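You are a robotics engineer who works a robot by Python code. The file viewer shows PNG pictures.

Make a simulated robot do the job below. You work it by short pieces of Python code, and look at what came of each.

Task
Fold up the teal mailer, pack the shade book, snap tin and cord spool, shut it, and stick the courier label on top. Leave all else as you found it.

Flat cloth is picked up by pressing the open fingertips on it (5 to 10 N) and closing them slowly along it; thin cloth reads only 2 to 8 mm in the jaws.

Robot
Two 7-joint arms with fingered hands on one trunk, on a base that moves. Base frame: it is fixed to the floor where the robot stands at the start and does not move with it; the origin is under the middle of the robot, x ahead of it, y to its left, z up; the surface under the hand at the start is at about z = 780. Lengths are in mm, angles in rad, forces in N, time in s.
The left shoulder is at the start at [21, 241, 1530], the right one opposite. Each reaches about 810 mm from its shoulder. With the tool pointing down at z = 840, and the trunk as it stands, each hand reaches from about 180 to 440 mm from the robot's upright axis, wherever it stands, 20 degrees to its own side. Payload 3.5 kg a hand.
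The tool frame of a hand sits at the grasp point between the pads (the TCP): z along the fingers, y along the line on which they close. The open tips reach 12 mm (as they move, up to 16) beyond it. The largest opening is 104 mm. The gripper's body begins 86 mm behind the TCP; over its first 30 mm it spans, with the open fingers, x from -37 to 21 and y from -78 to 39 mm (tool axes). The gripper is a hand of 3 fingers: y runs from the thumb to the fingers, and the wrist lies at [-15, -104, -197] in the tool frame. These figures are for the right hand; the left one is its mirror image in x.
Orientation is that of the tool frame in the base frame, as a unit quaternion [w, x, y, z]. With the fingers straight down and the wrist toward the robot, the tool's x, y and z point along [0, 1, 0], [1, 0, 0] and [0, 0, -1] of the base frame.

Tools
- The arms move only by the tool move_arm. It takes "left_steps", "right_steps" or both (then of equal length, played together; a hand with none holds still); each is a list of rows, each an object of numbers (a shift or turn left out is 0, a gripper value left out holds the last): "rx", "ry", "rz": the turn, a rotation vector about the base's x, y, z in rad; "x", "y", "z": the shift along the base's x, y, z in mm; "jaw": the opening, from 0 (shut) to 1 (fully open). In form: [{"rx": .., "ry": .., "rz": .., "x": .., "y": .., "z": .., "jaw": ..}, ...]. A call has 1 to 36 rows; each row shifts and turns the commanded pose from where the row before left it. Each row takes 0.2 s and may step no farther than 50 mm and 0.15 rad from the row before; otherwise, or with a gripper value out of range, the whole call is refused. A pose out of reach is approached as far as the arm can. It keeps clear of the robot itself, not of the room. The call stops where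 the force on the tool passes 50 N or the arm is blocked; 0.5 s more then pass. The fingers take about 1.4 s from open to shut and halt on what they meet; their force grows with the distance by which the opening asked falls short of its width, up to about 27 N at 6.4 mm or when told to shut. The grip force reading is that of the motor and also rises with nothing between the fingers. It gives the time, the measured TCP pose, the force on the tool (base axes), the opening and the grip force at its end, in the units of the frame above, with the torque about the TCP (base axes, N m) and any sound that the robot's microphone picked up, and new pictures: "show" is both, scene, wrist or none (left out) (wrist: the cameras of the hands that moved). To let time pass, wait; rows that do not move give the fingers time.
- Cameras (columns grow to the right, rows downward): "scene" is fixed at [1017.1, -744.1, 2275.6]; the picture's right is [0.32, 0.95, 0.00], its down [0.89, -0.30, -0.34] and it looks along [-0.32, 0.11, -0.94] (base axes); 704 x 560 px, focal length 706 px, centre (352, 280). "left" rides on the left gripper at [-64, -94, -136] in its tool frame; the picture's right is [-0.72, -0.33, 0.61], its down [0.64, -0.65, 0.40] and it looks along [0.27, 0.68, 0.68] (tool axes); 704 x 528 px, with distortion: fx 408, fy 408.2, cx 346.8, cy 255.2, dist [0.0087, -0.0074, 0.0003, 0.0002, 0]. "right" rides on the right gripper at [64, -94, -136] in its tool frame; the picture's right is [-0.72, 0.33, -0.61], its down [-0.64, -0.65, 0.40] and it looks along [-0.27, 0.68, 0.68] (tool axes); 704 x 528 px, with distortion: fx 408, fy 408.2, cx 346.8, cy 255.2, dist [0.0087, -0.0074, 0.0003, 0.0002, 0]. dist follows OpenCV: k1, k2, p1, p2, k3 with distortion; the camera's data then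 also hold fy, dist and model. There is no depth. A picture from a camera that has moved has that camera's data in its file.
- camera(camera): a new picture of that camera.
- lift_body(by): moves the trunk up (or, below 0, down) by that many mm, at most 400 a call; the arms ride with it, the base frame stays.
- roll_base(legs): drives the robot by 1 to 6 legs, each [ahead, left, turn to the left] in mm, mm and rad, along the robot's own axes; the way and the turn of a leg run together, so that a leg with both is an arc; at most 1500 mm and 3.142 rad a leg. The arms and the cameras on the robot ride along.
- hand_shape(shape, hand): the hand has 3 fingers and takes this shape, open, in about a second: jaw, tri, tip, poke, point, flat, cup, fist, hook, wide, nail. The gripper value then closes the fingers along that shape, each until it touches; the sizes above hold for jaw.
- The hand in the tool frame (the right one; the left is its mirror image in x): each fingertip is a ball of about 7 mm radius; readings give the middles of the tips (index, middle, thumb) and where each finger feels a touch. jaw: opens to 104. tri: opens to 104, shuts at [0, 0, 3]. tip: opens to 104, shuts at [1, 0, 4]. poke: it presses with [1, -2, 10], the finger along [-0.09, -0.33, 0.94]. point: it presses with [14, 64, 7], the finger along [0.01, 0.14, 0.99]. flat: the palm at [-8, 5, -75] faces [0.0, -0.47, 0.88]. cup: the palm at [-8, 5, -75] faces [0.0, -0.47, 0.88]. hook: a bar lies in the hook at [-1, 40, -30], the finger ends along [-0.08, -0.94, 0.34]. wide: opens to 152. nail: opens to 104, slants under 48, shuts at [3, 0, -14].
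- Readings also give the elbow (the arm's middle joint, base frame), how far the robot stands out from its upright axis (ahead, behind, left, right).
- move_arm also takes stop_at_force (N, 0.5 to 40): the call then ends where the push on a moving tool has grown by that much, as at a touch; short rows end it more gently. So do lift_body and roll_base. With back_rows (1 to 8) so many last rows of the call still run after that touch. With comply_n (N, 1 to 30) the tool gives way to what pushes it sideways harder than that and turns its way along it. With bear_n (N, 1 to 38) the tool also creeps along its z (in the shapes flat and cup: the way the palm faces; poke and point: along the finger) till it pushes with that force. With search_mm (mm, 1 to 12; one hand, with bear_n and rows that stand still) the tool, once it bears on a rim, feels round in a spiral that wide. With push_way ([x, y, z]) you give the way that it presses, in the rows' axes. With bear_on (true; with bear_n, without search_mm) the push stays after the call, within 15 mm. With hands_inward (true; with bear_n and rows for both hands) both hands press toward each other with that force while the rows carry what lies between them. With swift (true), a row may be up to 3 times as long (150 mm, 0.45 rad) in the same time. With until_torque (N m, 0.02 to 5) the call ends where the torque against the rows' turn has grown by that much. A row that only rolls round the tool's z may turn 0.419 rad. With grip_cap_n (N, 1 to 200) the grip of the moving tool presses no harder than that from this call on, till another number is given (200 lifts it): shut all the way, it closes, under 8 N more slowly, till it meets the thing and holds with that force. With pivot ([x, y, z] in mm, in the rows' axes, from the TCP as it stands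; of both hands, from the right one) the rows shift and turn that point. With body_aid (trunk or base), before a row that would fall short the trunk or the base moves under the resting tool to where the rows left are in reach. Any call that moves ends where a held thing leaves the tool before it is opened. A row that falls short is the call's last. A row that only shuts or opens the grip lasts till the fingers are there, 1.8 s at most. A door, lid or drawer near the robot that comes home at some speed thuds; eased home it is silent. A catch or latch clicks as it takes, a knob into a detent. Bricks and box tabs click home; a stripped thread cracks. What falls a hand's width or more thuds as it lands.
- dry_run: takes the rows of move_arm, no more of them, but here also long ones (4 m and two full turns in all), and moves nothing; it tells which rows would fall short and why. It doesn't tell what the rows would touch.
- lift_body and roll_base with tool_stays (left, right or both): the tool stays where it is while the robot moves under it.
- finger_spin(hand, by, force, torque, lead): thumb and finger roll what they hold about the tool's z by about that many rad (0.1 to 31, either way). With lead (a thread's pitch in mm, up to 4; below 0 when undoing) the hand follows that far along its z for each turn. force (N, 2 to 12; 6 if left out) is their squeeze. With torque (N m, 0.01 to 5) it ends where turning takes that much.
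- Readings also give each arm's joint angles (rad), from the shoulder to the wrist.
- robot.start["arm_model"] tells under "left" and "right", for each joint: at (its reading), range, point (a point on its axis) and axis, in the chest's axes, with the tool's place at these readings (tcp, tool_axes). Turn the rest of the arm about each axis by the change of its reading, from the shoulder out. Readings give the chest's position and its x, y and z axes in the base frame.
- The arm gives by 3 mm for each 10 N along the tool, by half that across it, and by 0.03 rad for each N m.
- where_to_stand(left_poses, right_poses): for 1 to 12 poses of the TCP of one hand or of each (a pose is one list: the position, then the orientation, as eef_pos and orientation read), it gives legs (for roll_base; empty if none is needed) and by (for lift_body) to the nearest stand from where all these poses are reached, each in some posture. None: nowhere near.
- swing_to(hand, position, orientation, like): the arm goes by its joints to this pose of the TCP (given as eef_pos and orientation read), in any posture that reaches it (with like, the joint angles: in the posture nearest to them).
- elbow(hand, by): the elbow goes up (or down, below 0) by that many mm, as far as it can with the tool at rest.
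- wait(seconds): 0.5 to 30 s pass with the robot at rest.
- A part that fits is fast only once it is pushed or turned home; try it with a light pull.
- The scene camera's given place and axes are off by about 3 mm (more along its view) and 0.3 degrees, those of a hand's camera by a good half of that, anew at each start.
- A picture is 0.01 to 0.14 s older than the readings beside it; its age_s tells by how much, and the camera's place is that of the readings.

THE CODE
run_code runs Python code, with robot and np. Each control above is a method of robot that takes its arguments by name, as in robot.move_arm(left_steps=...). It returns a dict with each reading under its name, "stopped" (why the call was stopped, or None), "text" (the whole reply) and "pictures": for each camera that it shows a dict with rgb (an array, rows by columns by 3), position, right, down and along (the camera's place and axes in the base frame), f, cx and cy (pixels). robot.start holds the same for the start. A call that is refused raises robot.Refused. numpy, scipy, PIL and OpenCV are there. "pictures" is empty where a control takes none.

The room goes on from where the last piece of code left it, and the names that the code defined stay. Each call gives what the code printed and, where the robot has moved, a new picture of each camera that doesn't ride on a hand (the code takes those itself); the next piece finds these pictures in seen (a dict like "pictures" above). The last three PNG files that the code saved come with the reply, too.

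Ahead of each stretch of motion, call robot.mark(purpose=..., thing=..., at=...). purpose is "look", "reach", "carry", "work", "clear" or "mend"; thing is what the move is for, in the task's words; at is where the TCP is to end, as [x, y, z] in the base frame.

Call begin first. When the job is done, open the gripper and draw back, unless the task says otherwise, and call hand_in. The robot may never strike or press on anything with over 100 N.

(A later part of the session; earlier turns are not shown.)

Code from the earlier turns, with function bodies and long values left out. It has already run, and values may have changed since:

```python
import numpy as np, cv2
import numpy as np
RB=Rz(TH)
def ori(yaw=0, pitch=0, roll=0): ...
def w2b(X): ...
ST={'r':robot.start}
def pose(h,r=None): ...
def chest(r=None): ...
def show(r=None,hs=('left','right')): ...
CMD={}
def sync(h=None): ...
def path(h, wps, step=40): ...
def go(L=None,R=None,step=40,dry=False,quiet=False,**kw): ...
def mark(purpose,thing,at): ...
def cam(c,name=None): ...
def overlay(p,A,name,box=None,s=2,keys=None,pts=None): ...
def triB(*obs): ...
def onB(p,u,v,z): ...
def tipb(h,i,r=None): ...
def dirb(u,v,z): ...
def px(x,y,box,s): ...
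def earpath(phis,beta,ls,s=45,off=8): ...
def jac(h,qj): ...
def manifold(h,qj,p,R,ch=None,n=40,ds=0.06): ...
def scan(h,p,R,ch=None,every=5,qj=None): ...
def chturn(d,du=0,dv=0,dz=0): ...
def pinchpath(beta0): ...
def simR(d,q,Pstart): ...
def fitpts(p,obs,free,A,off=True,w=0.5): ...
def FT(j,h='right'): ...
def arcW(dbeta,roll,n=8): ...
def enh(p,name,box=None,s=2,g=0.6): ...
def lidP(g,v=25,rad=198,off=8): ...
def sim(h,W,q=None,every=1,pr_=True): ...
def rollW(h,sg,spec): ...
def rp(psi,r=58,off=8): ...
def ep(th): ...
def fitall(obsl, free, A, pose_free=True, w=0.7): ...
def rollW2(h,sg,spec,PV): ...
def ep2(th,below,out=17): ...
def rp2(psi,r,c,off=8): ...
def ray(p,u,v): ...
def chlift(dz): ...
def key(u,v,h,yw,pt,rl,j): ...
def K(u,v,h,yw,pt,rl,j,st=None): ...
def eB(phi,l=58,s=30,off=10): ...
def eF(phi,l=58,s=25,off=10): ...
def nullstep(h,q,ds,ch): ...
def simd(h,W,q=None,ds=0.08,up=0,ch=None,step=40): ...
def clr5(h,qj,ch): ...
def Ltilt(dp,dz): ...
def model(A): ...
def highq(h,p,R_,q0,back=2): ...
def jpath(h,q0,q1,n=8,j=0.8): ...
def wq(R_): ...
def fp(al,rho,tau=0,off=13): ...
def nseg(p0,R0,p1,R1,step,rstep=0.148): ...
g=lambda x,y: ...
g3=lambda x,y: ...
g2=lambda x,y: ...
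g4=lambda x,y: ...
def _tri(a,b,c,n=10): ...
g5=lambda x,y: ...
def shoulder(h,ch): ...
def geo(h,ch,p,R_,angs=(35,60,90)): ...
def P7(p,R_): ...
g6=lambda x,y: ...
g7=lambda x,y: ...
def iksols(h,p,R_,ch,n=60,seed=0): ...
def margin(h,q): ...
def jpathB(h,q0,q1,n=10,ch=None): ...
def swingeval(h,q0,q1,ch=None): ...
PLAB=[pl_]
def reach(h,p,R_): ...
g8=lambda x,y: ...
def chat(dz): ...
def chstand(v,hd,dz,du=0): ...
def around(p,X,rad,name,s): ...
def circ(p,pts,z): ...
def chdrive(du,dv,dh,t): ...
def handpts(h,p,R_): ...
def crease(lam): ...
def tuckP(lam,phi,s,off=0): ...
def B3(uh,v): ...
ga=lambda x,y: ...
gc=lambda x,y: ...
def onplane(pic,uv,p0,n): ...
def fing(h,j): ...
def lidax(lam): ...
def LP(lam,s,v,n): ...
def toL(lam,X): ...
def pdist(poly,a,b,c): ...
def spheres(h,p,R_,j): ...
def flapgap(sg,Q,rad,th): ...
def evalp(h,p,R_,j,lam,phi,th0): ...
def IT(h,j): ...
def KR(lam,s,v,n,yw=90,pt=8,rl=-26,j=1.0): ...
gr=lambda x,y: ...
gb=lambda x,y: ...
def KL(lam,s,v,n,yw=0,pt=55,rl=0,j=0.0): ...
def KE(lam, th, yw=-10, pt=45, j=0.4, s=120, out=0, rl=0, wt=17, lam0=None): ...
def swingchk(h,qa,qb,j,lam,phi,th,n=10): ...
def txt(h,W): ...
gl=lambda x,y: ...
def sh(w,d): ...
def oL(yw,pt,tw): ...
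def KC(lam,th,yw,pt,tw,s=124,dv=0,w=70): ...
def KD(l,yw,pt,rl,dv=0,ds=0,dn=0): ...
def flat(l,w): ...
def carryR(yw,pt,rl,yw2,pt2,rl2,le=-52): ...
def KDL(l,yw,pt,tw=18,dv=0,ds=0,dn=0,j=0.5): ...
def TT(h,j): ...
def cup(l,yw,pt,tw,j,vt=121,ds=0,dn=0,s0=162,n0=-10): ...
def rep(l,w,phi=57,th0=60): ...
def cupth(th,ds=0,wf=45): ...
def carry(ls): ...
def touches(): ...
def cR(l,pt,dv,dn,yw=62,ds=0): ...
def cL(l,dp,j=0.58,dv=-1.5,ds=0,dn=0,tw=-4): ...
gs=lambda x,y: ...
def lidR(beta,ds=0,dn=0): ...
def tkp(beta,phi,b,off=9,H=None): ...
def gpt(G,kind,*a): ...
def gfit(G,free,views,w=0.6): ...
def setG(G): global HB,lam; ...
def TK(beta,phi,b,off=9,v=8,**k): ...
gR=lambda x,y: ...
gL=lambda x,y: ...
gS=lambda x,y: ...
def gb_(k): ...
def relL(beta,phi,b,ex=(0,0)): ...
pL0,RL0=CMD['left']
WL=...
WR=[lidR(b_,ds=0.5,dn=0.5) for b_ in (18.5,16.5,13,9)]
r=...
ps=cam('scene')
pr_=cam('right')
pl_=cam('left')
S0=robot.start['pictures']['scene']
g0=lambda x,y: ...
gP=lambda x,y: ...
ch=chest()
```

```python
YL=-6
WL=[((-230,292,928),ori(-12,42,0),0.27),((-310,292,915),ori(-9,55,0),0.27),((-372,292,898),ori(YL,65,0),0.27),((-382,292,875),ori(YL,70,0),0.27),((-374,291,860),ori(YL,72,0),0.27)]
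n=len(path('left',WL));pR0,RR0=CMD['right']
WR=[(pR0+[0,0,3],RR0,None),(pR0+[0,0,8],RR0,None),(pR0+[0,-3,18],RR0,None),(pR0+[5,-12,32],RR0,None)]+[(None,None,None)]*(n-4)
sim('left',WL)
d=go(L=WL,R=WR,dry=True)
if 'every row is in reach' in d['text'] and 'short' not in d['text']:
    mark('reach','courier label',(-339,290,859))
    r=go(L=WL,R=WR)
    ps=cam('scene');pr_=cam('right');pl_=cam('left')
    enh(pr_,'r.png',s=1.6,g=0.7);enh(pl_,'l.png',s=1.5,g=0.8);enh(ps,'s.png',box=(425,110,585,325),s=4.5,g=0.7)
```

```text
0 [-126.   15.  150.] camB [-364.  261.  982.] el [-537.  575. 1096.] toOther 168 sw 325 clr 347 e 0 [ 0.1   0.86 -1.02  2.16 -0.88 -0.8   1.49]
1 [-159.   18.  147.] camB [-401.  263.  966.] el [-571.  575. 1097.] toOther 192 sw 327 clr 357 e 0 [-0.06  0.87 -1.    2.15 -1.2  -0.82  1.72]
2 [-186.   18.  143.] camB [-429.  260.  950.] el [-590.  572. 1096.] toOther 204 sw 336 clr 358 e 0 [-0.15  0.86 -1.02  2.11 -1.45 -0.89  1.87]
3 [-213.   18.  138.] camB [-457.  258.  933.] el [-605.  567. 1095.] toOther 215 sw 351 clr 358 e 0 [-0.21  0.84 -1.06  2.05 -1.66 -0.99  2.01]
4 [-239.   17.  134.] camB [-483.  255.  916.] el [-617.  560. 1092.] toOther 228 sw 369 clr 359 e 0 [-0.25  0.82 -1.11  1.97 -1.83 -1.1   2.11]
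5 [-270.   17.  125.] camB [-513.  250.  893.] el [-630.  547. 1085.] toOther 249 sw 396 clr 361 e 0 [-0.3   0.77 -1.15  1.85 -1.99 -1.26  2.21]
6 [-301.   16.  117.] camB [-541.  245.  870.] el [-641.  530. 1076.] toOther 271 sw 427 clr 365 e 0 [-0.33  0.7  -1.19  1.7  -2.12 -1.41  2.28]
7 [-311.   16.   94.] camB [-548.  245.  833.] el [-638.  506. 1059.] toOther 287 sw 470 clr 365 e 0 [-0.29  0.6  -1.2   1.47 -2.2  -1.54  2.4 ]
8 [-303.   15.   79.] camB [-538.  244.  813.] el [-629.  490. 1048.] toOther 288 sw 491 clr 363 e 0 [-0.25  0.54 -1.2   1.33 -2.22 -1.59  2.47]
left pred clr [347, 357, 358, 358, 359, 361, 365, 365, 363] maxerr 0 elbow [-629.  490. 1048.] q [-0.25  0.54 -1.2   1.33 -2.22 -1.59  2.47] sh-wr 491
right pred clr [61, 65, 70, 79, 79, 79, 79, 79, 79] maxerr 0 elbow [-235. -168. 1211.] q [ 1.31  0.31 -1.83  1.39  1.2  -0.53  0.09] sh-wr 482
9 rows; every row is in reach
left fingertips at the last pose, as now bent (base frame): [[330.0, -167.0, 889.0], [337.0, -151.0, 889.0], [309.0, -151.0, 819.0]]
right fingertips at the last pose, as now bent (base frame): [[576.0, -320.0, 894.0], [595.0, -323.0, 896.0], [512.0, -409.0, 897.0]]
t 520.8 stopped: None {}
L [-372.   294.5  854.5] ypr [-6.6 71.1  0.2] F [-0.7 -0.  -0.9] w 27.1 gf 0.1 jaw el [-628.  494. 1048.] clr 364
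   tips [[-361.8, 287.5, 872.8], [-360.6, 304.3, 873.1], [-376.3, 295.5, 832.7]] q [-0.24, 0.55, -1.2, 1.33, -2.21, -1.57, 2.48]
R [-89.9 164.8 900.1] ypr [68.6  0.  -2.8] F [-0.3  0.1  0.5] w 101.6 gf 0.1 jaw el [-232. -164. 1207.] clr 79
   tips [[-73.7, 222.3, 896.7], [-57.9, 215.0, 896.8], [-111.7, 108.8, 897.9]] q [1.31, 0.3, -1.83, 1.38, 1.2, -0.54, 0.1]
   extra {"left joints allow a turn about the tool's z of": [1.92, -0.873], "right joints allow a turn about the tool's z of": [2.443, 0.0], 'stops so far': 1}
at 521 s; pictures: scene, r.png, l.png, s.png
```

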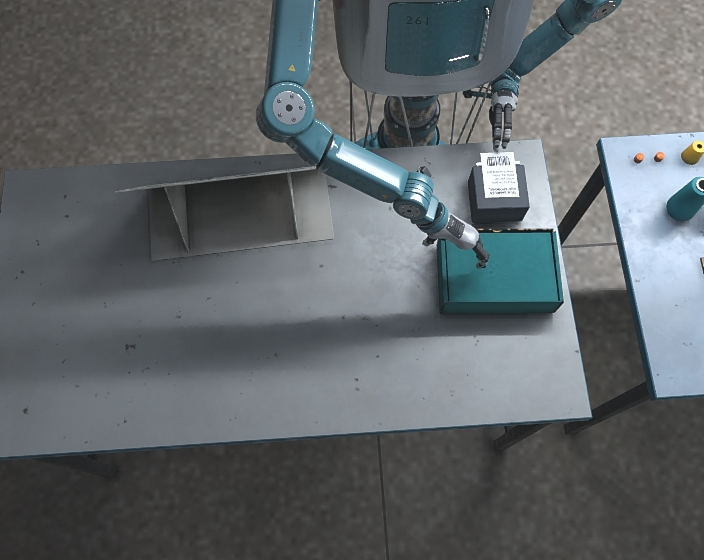

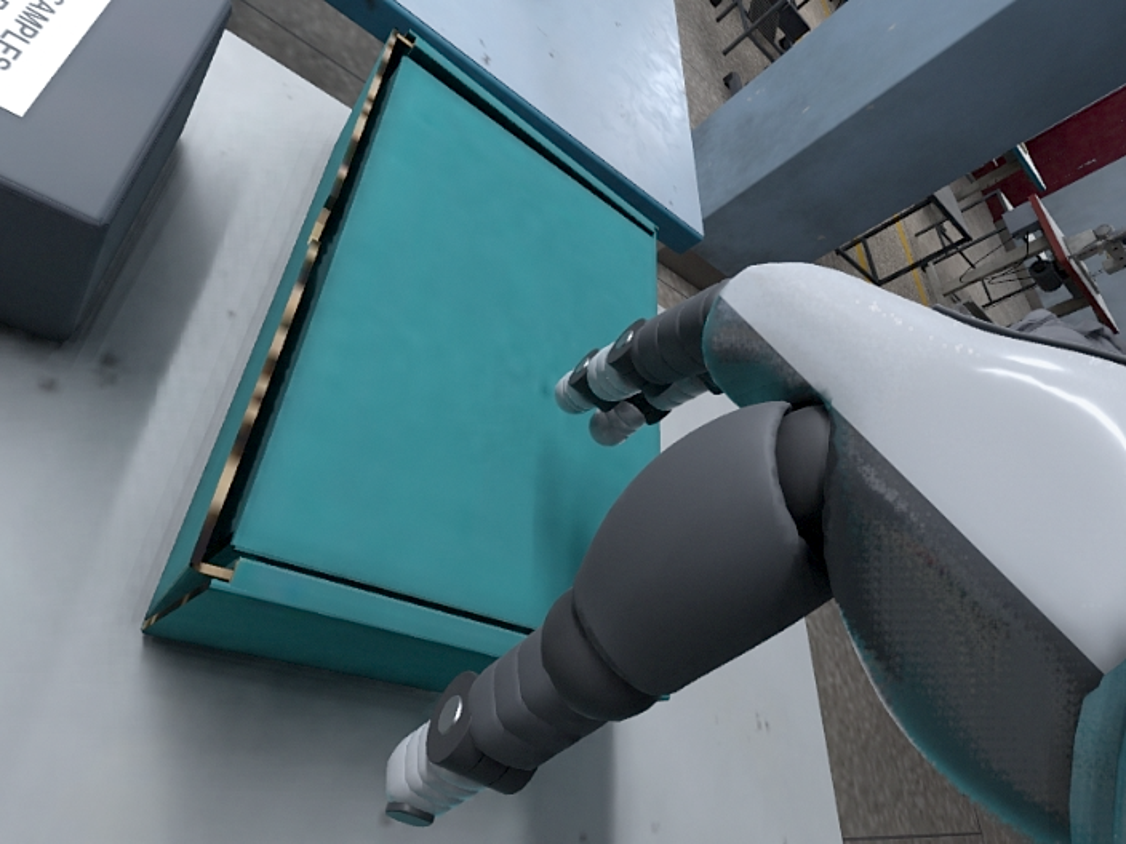

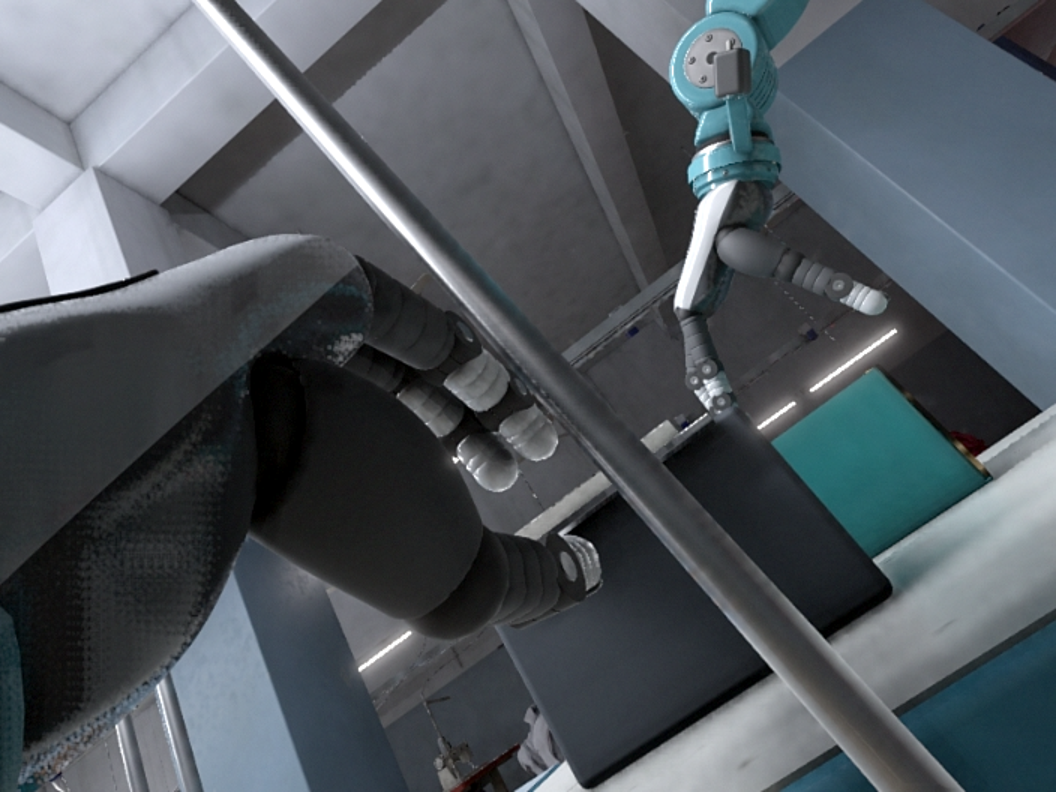

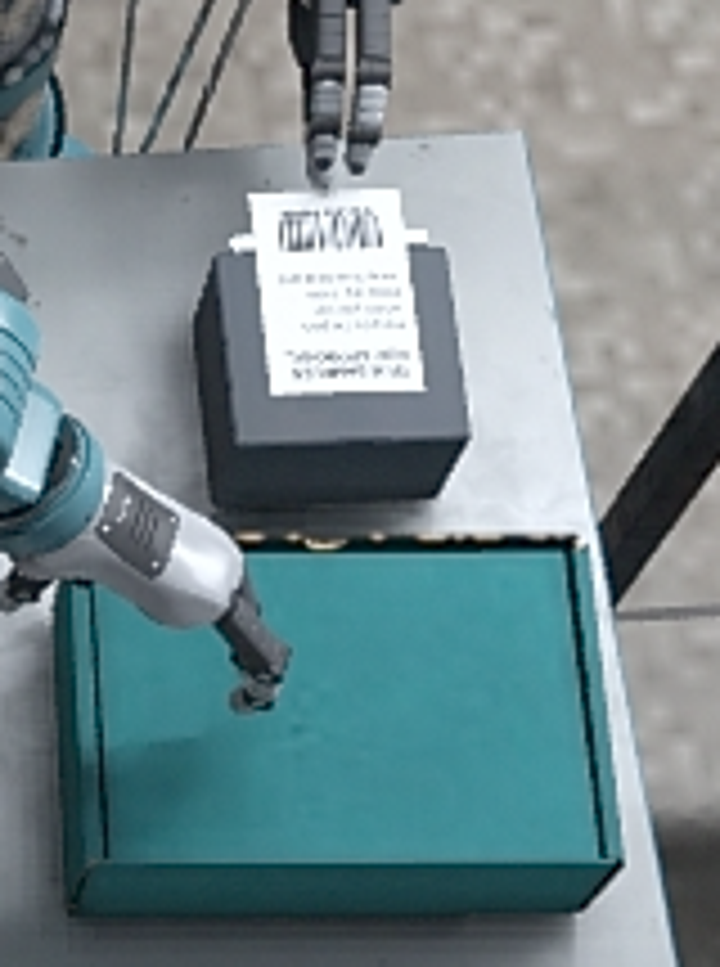

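```python
enh(seen['scene'] if False else ps,'s.png',box=(335,60,535,165),s=6,g=0.6)
pLl,RLl=pose('left');camp=w2b(pl_['position']);print('cam',camp.round(1),'cmd-meas',(CMD['left'][0]-pLl).round(1),ST['r']['left_moment'])
def rayB(p,uv):
    o=w2b(p['position'])
    und=cv2.undistortPoints(np.array([[uv]],float),np.array([[p['f'],0,p['cx']],[0,p.get('fy',p['f']),p['cy']],[0,0,1]]),np.array(p.get('dist',[0,0,0,0,0]),float))[0,0]
    d=RB.T@(np.array(p['along'])+und[0]*np.array(p['right'])+und[1]*np.array(p['down']));return o,d
for uv,wd in (((222,10),30),((565,392),50),((905,770),76)):
    o,d=rayB(pl_,gl(*uv));print([(o+d*408*D/(wd/1.5)).round() for D in (4,6,8)])
```

```text
cam [-536.2  249.5  808.5] cmd-meas [-2.  -3.5  5.5] [0.01, -0.01, 0.0]
[array([-491.,  263.,  901.]), array([-469.,  269.,  947.]), array([-447.,  276.,  993.])]
[array([-491.,  255.,  827.]), array([-469.,  258.,  837.]), array([-446.,  261.,  846.])]
[array([-495.,  252.,  797.]), array([-474.,  253.,  791.]), array([-453.,  254.,  785.])]
at 521 s; pictures: s.png
```

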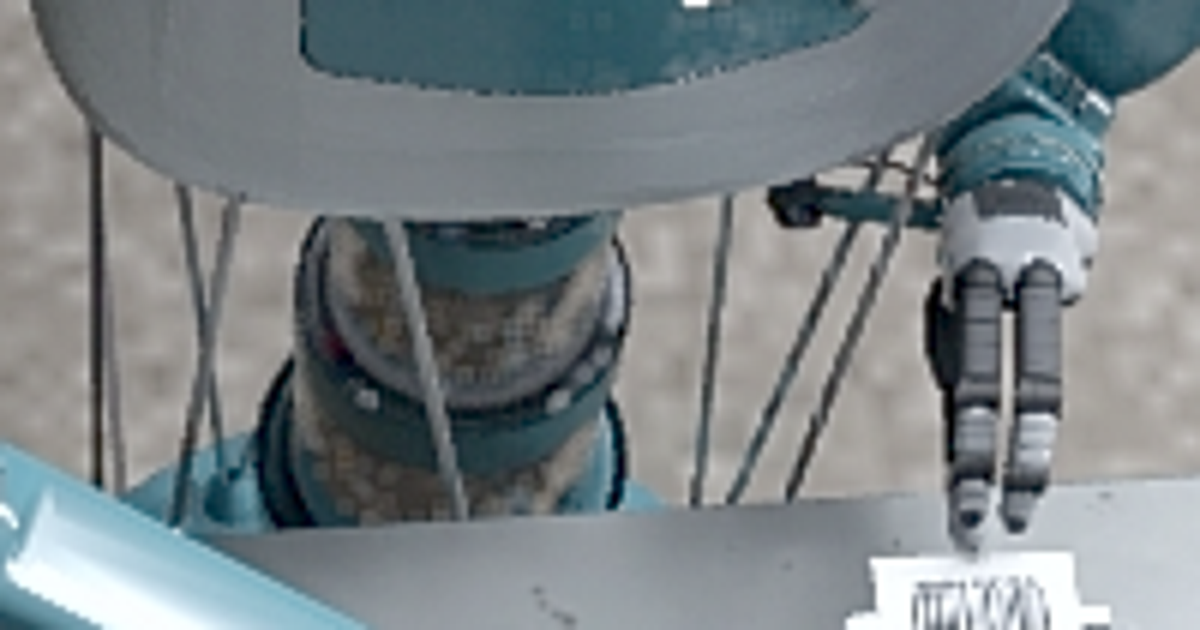

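```python
o1,d1=rayB(pl_,gl(222,10));_,d2=rayB(pl_,gl(905,770));nrm=np.cross(d1,d2)
gq=lambda x,y:px(x,y,(335,60),6)
for nm_,a,b in (('outer',(921,150),(792,495)),('second',(882,155),(733,500)),('third',(727,200),(697,500))):
    P_=[]
    for uv in (a,b):
        o,d=rayB(ps,gq(*uv));P_.append(o+d*((o1-o)@nrm)/(d@nrm))
    print(nm_,np.round(P_))
    if nm_=='outer': ROD=np.array(P_)
def rodd(X):
    e=(ROD[1]-ROD[0]);e/=np.linalg.norm(e);q=np.atleast_2d(X)-ROD[0];return np.linalg.norm(q-np.outer(q@e,e),axis=1)
for c in [(-457,258,933),(-483,255,916),(-513,250,893),(-541,245,870),(-548,245,833),(-536,249,808)]: print(c,rodd(np.array(c,float)).round())
```

```text
outer [[-475.  268.  941.]
 [-452.  249.  735.]]
second [[-500.  262.  904.]
 [-494.  238.  662.]]
third [[-603.  235.  727.]
 [-523.  231.  615.]]
(-457, 258, 933) [20.]
(-483, 255, 916) [15.]
(-513, 250, 893) [45.]
(-541, 245, 870) [75.]
(-548, 245, 833) [86.]
(-536, 249, 808) [76.]
at 521 s; pictures: none, as the robot has not moved
```

```python
box=(320,250,500,380)
overlay(pl_,None,'l.png',box,6,pts=[np.array(x) for x in [(-349.5,251.5,858.7),(-349.6,290,858.7),(-349.6,328.5,858.7),(-324.5,240.9,858),(-324.5,251.5,858.5),(-324.5,328.5,858.5)]])
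enh(pl_,'l2.png',box=box,s=6,g=0.7)
```

```text
at 521 s; pictures: l.png, l2.png
```

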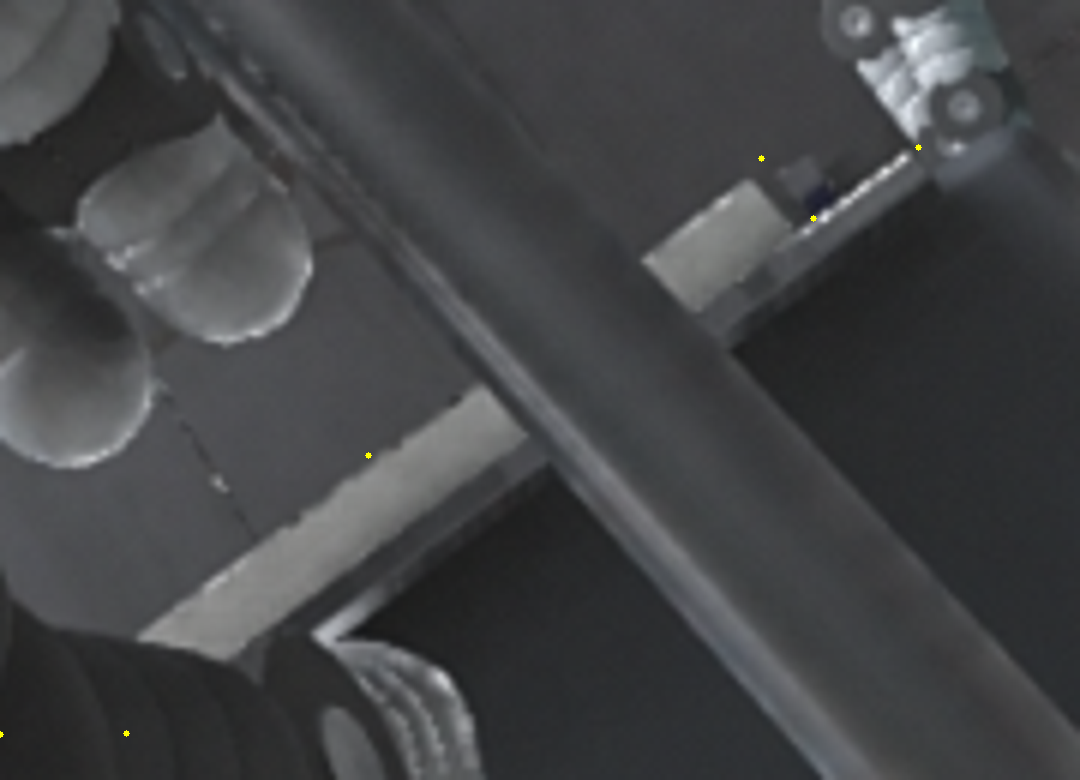

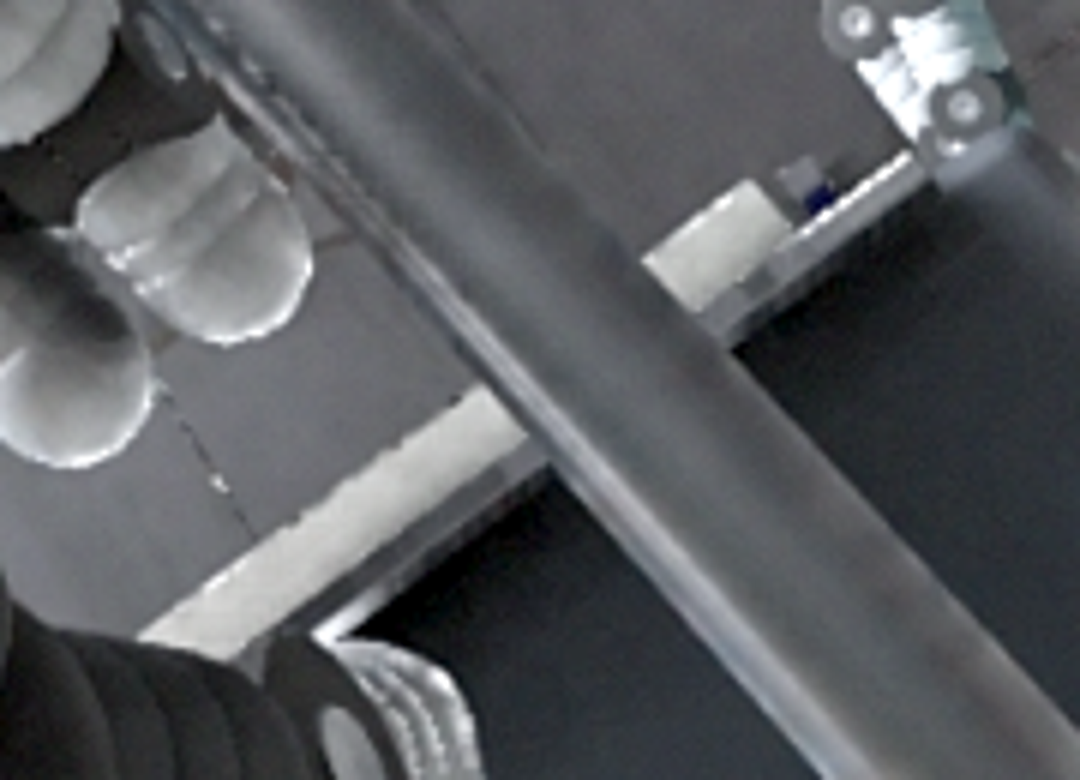

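```python
sync('left');YL=-24
WL=[((-368,293,857),ori(-15,71,0),None),((-358,292,858.5),ori(YL,71,0),None),((-337.5,291,859),ori(YL,71,0),None)]
d=go(L=WL,dry=True)
if 'every row is in reach' in d['text']:
    r=go(L=WL,stop_at_force=4)
    pl_=cam('left');ps=cam('scene')
    overlay(pl_,None,'l.png',(260,200,520,420),4,pts=[np.array(x) for x in [(-349.5,251.5,857.7),(-349.6,290,857.7),(-349.6,328.5,857.7),(-324.5,240.9,857),(-324.5,290,857.5)]])
    enh(ps,'s.png',box=(455,100,555,230),s=7,g=0.8)
```

```text
left pred clr [364, 363, 362, 360] maxerr 0 elbow [-585.  532. 1063.] q [-0.08  0.7  -1.28  1.37 -2.3  -1.41  2.68] sh-wr 486
4 rows; every row is in reach
left fingertips at the last pose, as now bent (base frame): [[354.0, -180.0, 878.0], [365.0, -167.0, 878.0], [347.0, -166.0, 838.0]]
t 523.0 stopped: None {}
L [-337.3  288.7  860.4] ypr [-23.7  70.9  -0.2] F [-0.7 -0.4  0.2] w 27.1 gf 0.0 jaw el [-588.  535. 1062.] clr 357
   tips [[-329.5, 279.1, 878.7], [-323.5, 294.8, 878.9], [-341.3, 290.8, 838.6]] q [-0.09, 0.7, -1.28, 1.38, -2.29, -1.41, 2.67]
   extra {"left joints allow a turn about the tool's z of": [2.793, -0.698], 'stops so far': 1}
at 523 s; pictures: scene, l.png, s.png
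```

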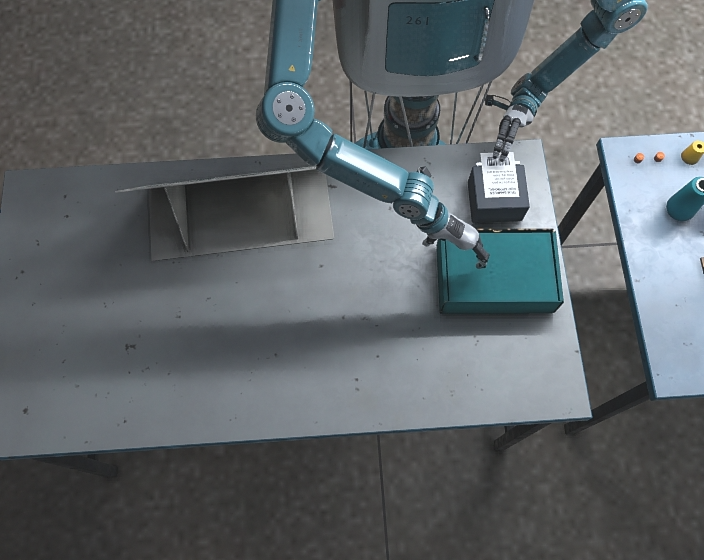

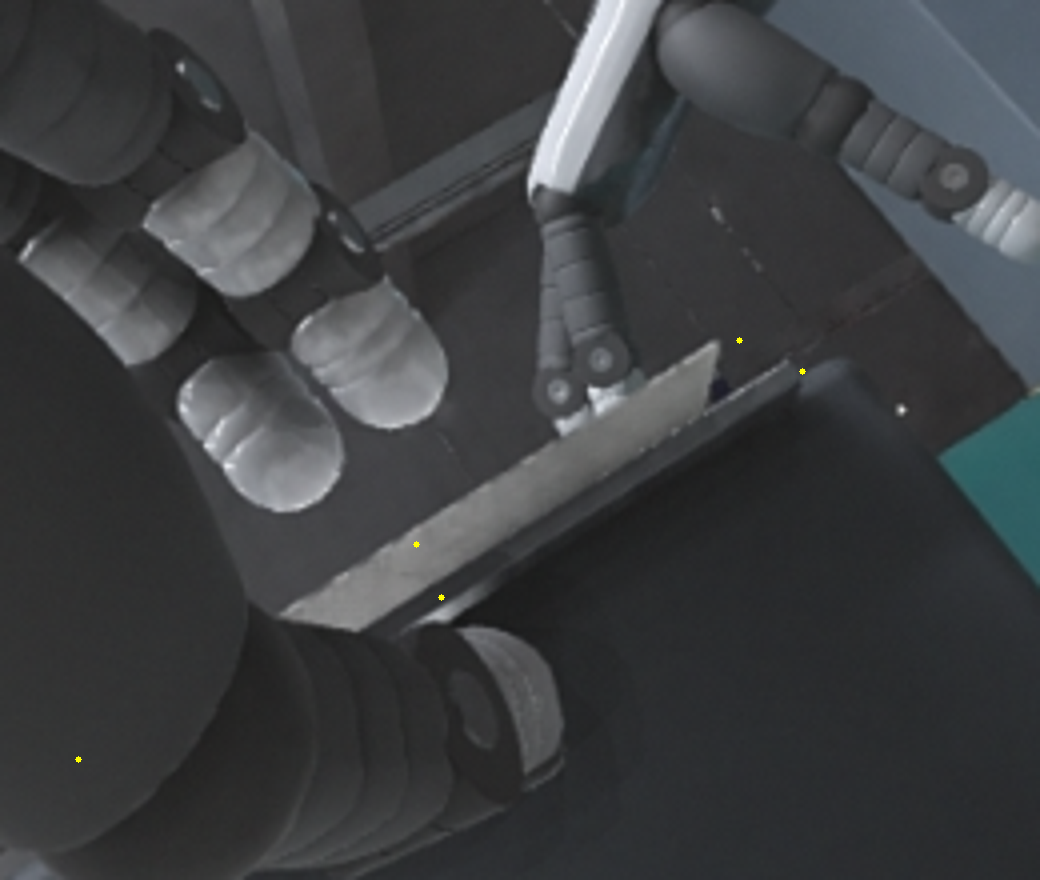

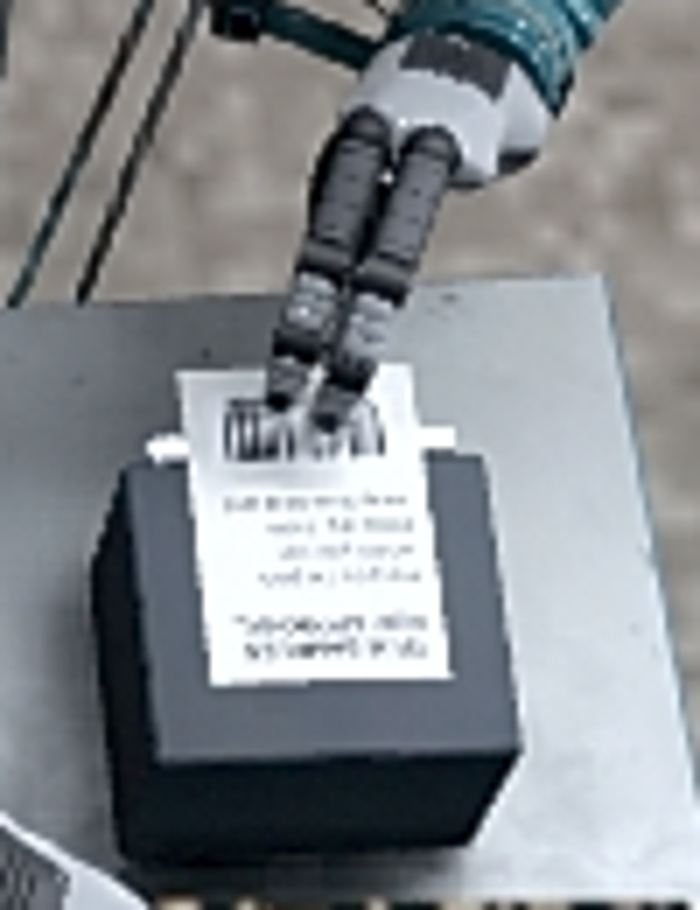

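```python
p,R_=CMD['left']
r=go(L=[(p+[-1.5,0,-0.3],R_,0.0),(None,None,0.0),(None,None,0.0),(None,None,0.0),(None,None,0.0)],grip_cap_n=14);print(r['left_moment'])
pl_=cam('left');ps=cam('scene');pr_=cam('right')
enh(pl_,'l.png',(260,200,520,420),4,g=0.8);enh(ps,'s.png',box=(455,100,555,230),s=7,g=0.8)
```

```text
t 524.5 stopped: None {}
L [-339.7  289.8  858.8] ypr [-23.6  70.9  -0.3] F [-1.6  1.3  0.2] w 0.1 gf 9.6 jaw el [-588.  531. 1063.] clr 357
   tips [[-336.5, 281.8, 861.9], [-330.1, 297.0, 862.2], [-339.2, 288.5, 848.6]] q [-0.09, 0.7, -1.28, 1.38, -2.29, -1.41, 2.67]
   extra {'left_mean force': [-0.4, 0.43, 0.18], 'left_touch': [[-5.4, 0.0, 6.0], [10.5, -0.9, 6.2], [-0.1, -2.5, 0.4]], 'right_mean force': [0.14, -0.21, -0.09], "left joints allow a turn about the tool's z of": [2.793, -0.698], 'stops so far': 1}
[-0.01, 0.01, 0.0]
at 524 s; pictures: scene, l.png, s.png
```

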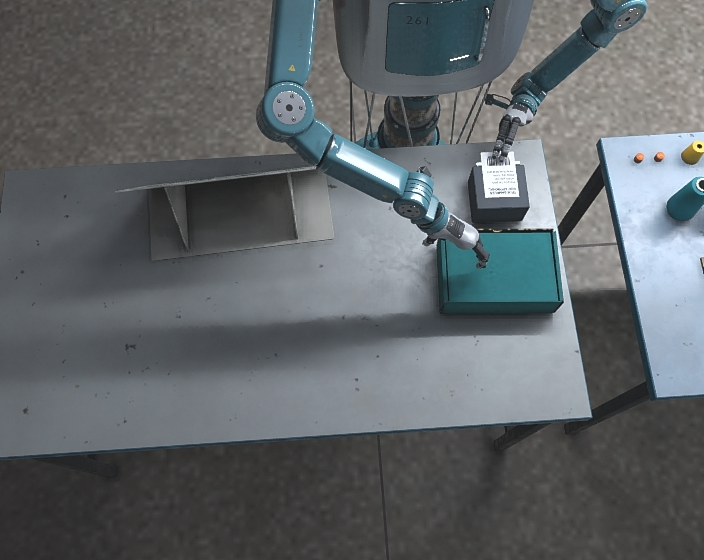

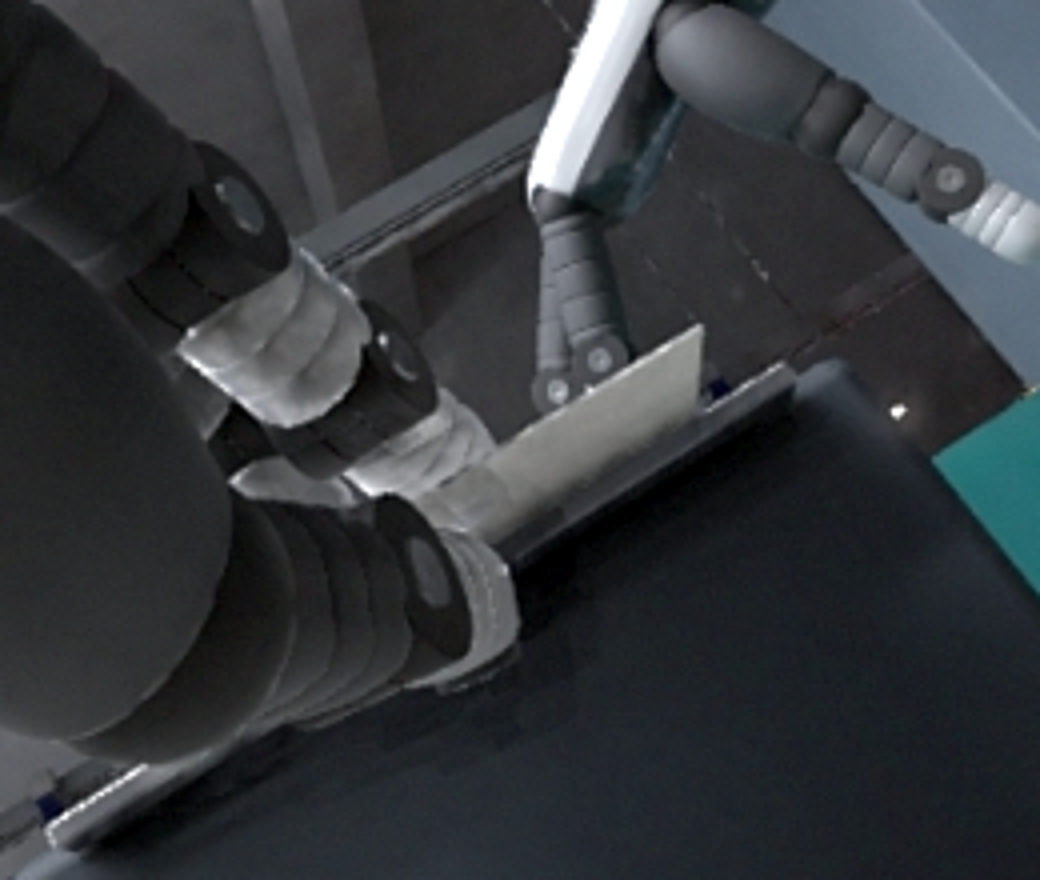

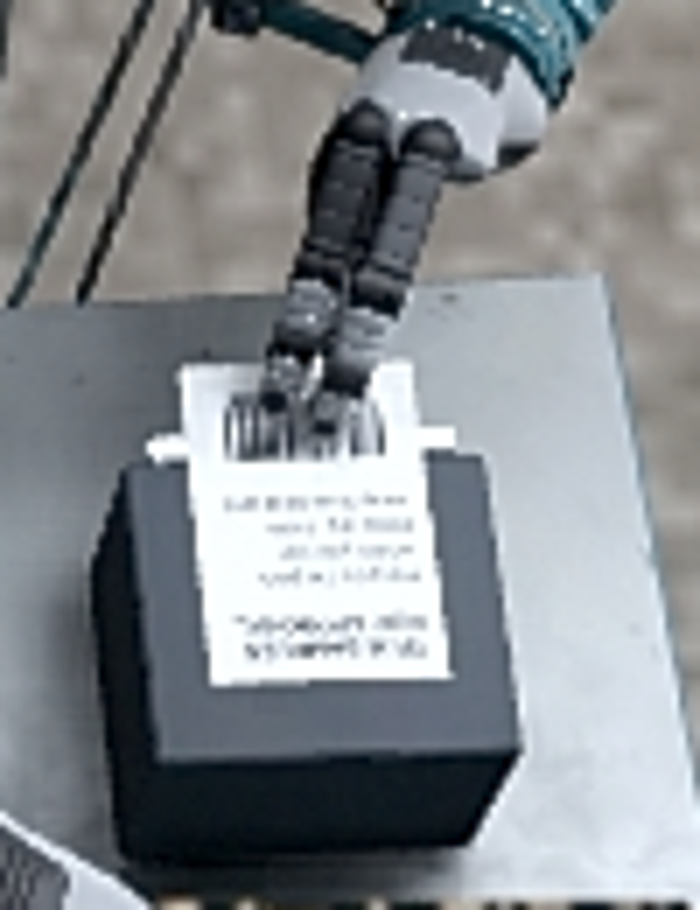

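```python
p0,R0=CMD['left']
mark('work','courier label',p0+[35,0,90])
WL=[(p0+[1.5,0,6],ori(YL,68,0),None),(p0+[5,0,15],ori(YL,64,0),None),(p0+[9,0,25],ori(YL,60,0),None)]
r=go(L=WL,stop_at_force=8);print(r['left_moment'])
pl_=cam('left');ps=cam('scene');pr_=cam('right')
enh(pl_,'l.png',(230,160,560,460),3,g=0.8);enh(ps,'s.png',box=(455,100,555,230),s=7,g=0.8)
```

```text
t 526.0 stopped: None {}
L [-331.1  290.4  883.8] ypr [-24.   60.    0.2] F [ 0.2 -0.6  0.1] w 0.1 gf 14.0 jaw el [-592.  575. 1097.] clr 357
   tips [[-330.2, 281.0, 883.5], [-322.2, 298.3, 886.2], [-332.1, 290.3, 875.1]] q [-0.13, 0.88, -1.24, 1.74, -2.12, -1.13, 2.48]
   extra {'left_touch': [[-8.3, -3.1, 4.2], [12.6, -1.1, 2.9], [0.3, -3.4, 3.1]], "left joints allow a turn about the tool's z of": [2.793, -1.92], 'stops so far': 1}
[-0.01, 0.02, 0.0]
at 526 s; pictures: scene, l.png, s.png
```

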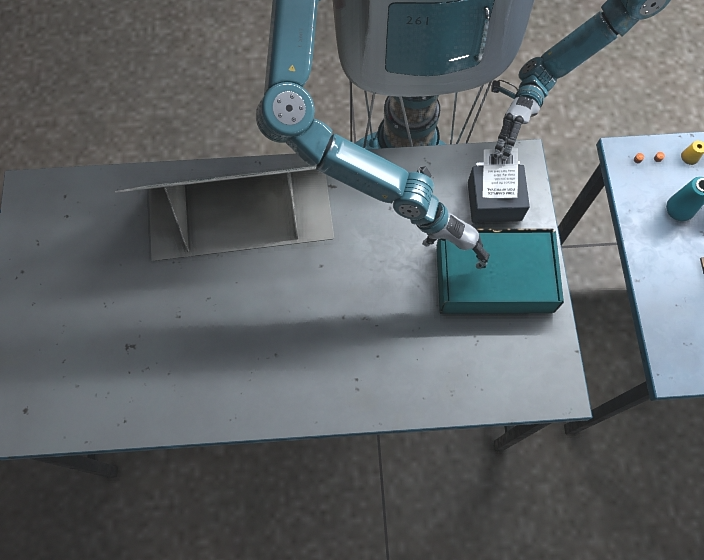

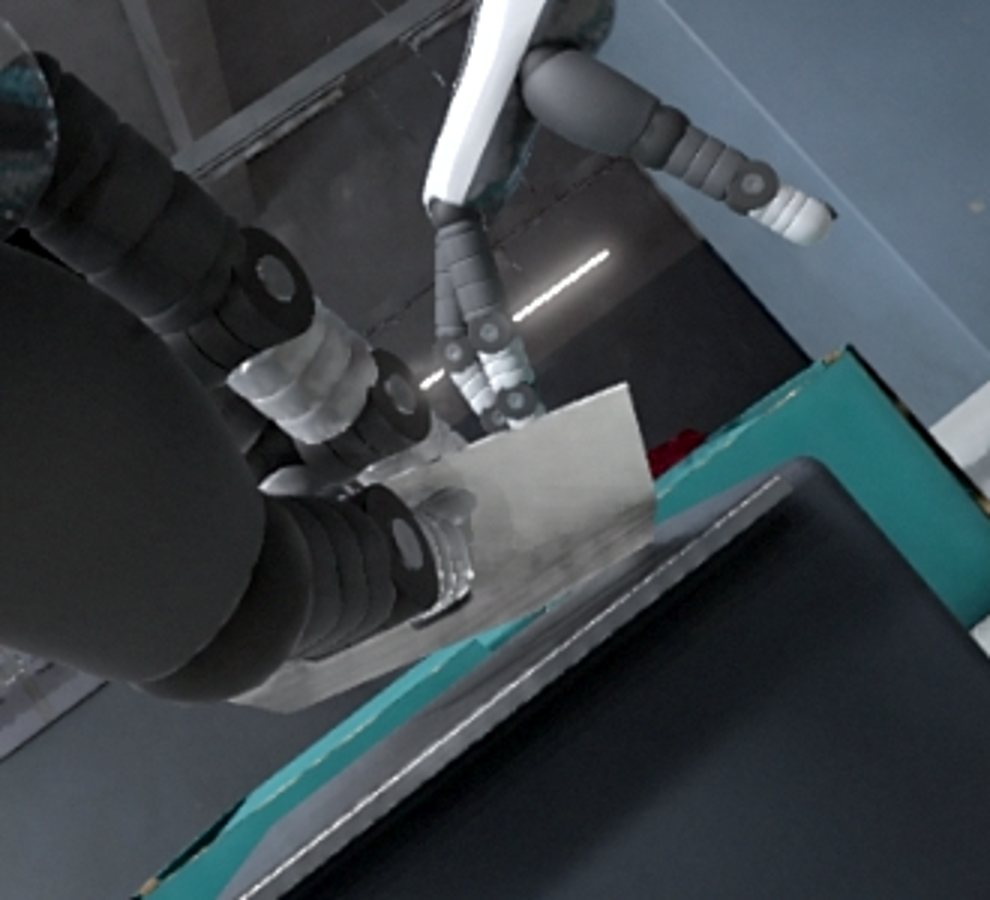

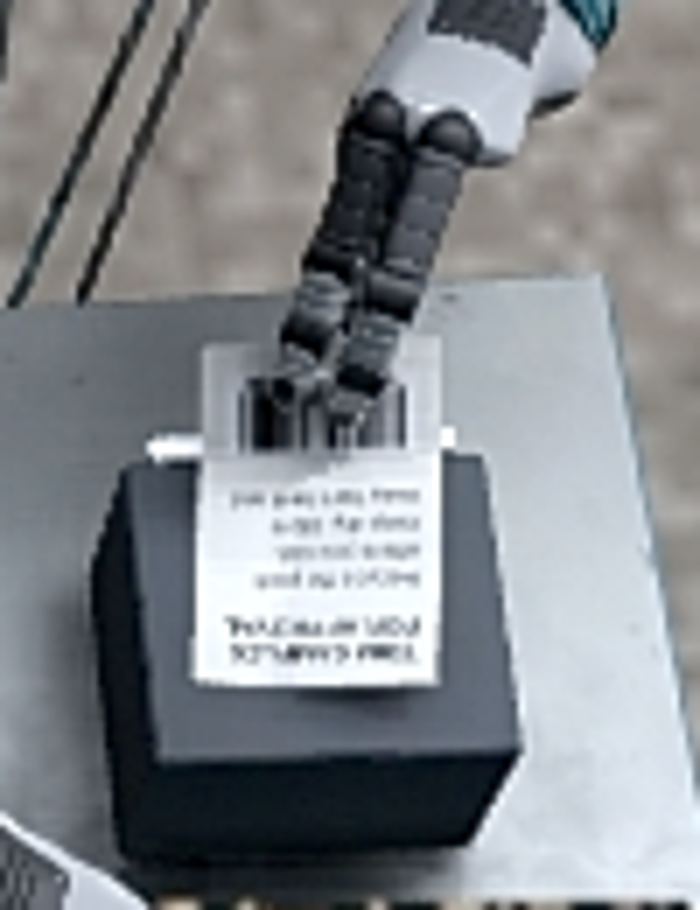

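```python
from PIL import Image
Ps=robot.camera(camera='scene')['pictures']['scene']
Pl=robot.camera(camera='left')['pictures']['left']
Pr=robot.camera(camera='right')['pictures']['right']
enh(Ps,'s.png',None,2,0.8);enh(Pl,'l.png',None,2,0.7);enh(Pr,'r.png',None,2,0.7)
print(pose('left'),pose('right'))
```

```text
(array([-331.14507077,  290.3645848 ,  883.8       ]), array([[ 0.40750308,  0.4550108 ,  0.79177422],
       [ 0.91319768, -0.20622374, -0.35148509],
       [ 0.00335313,  0.86627763, -0.49955162]])) (array([-89.7733249 , 164.75375606, 899.9       ]), array([[-9.30035353e-01,  3.64661038e-01,  4.53494157e-02],
       [ 3.64232266e-01,  9.31140334e-01, -1.76786486e-02],
       [-4.86733844e-02,  7.59522260e-05, -9.98814746e-01]]))
at 526 s; pictures: s.png, l.png, r.png
```

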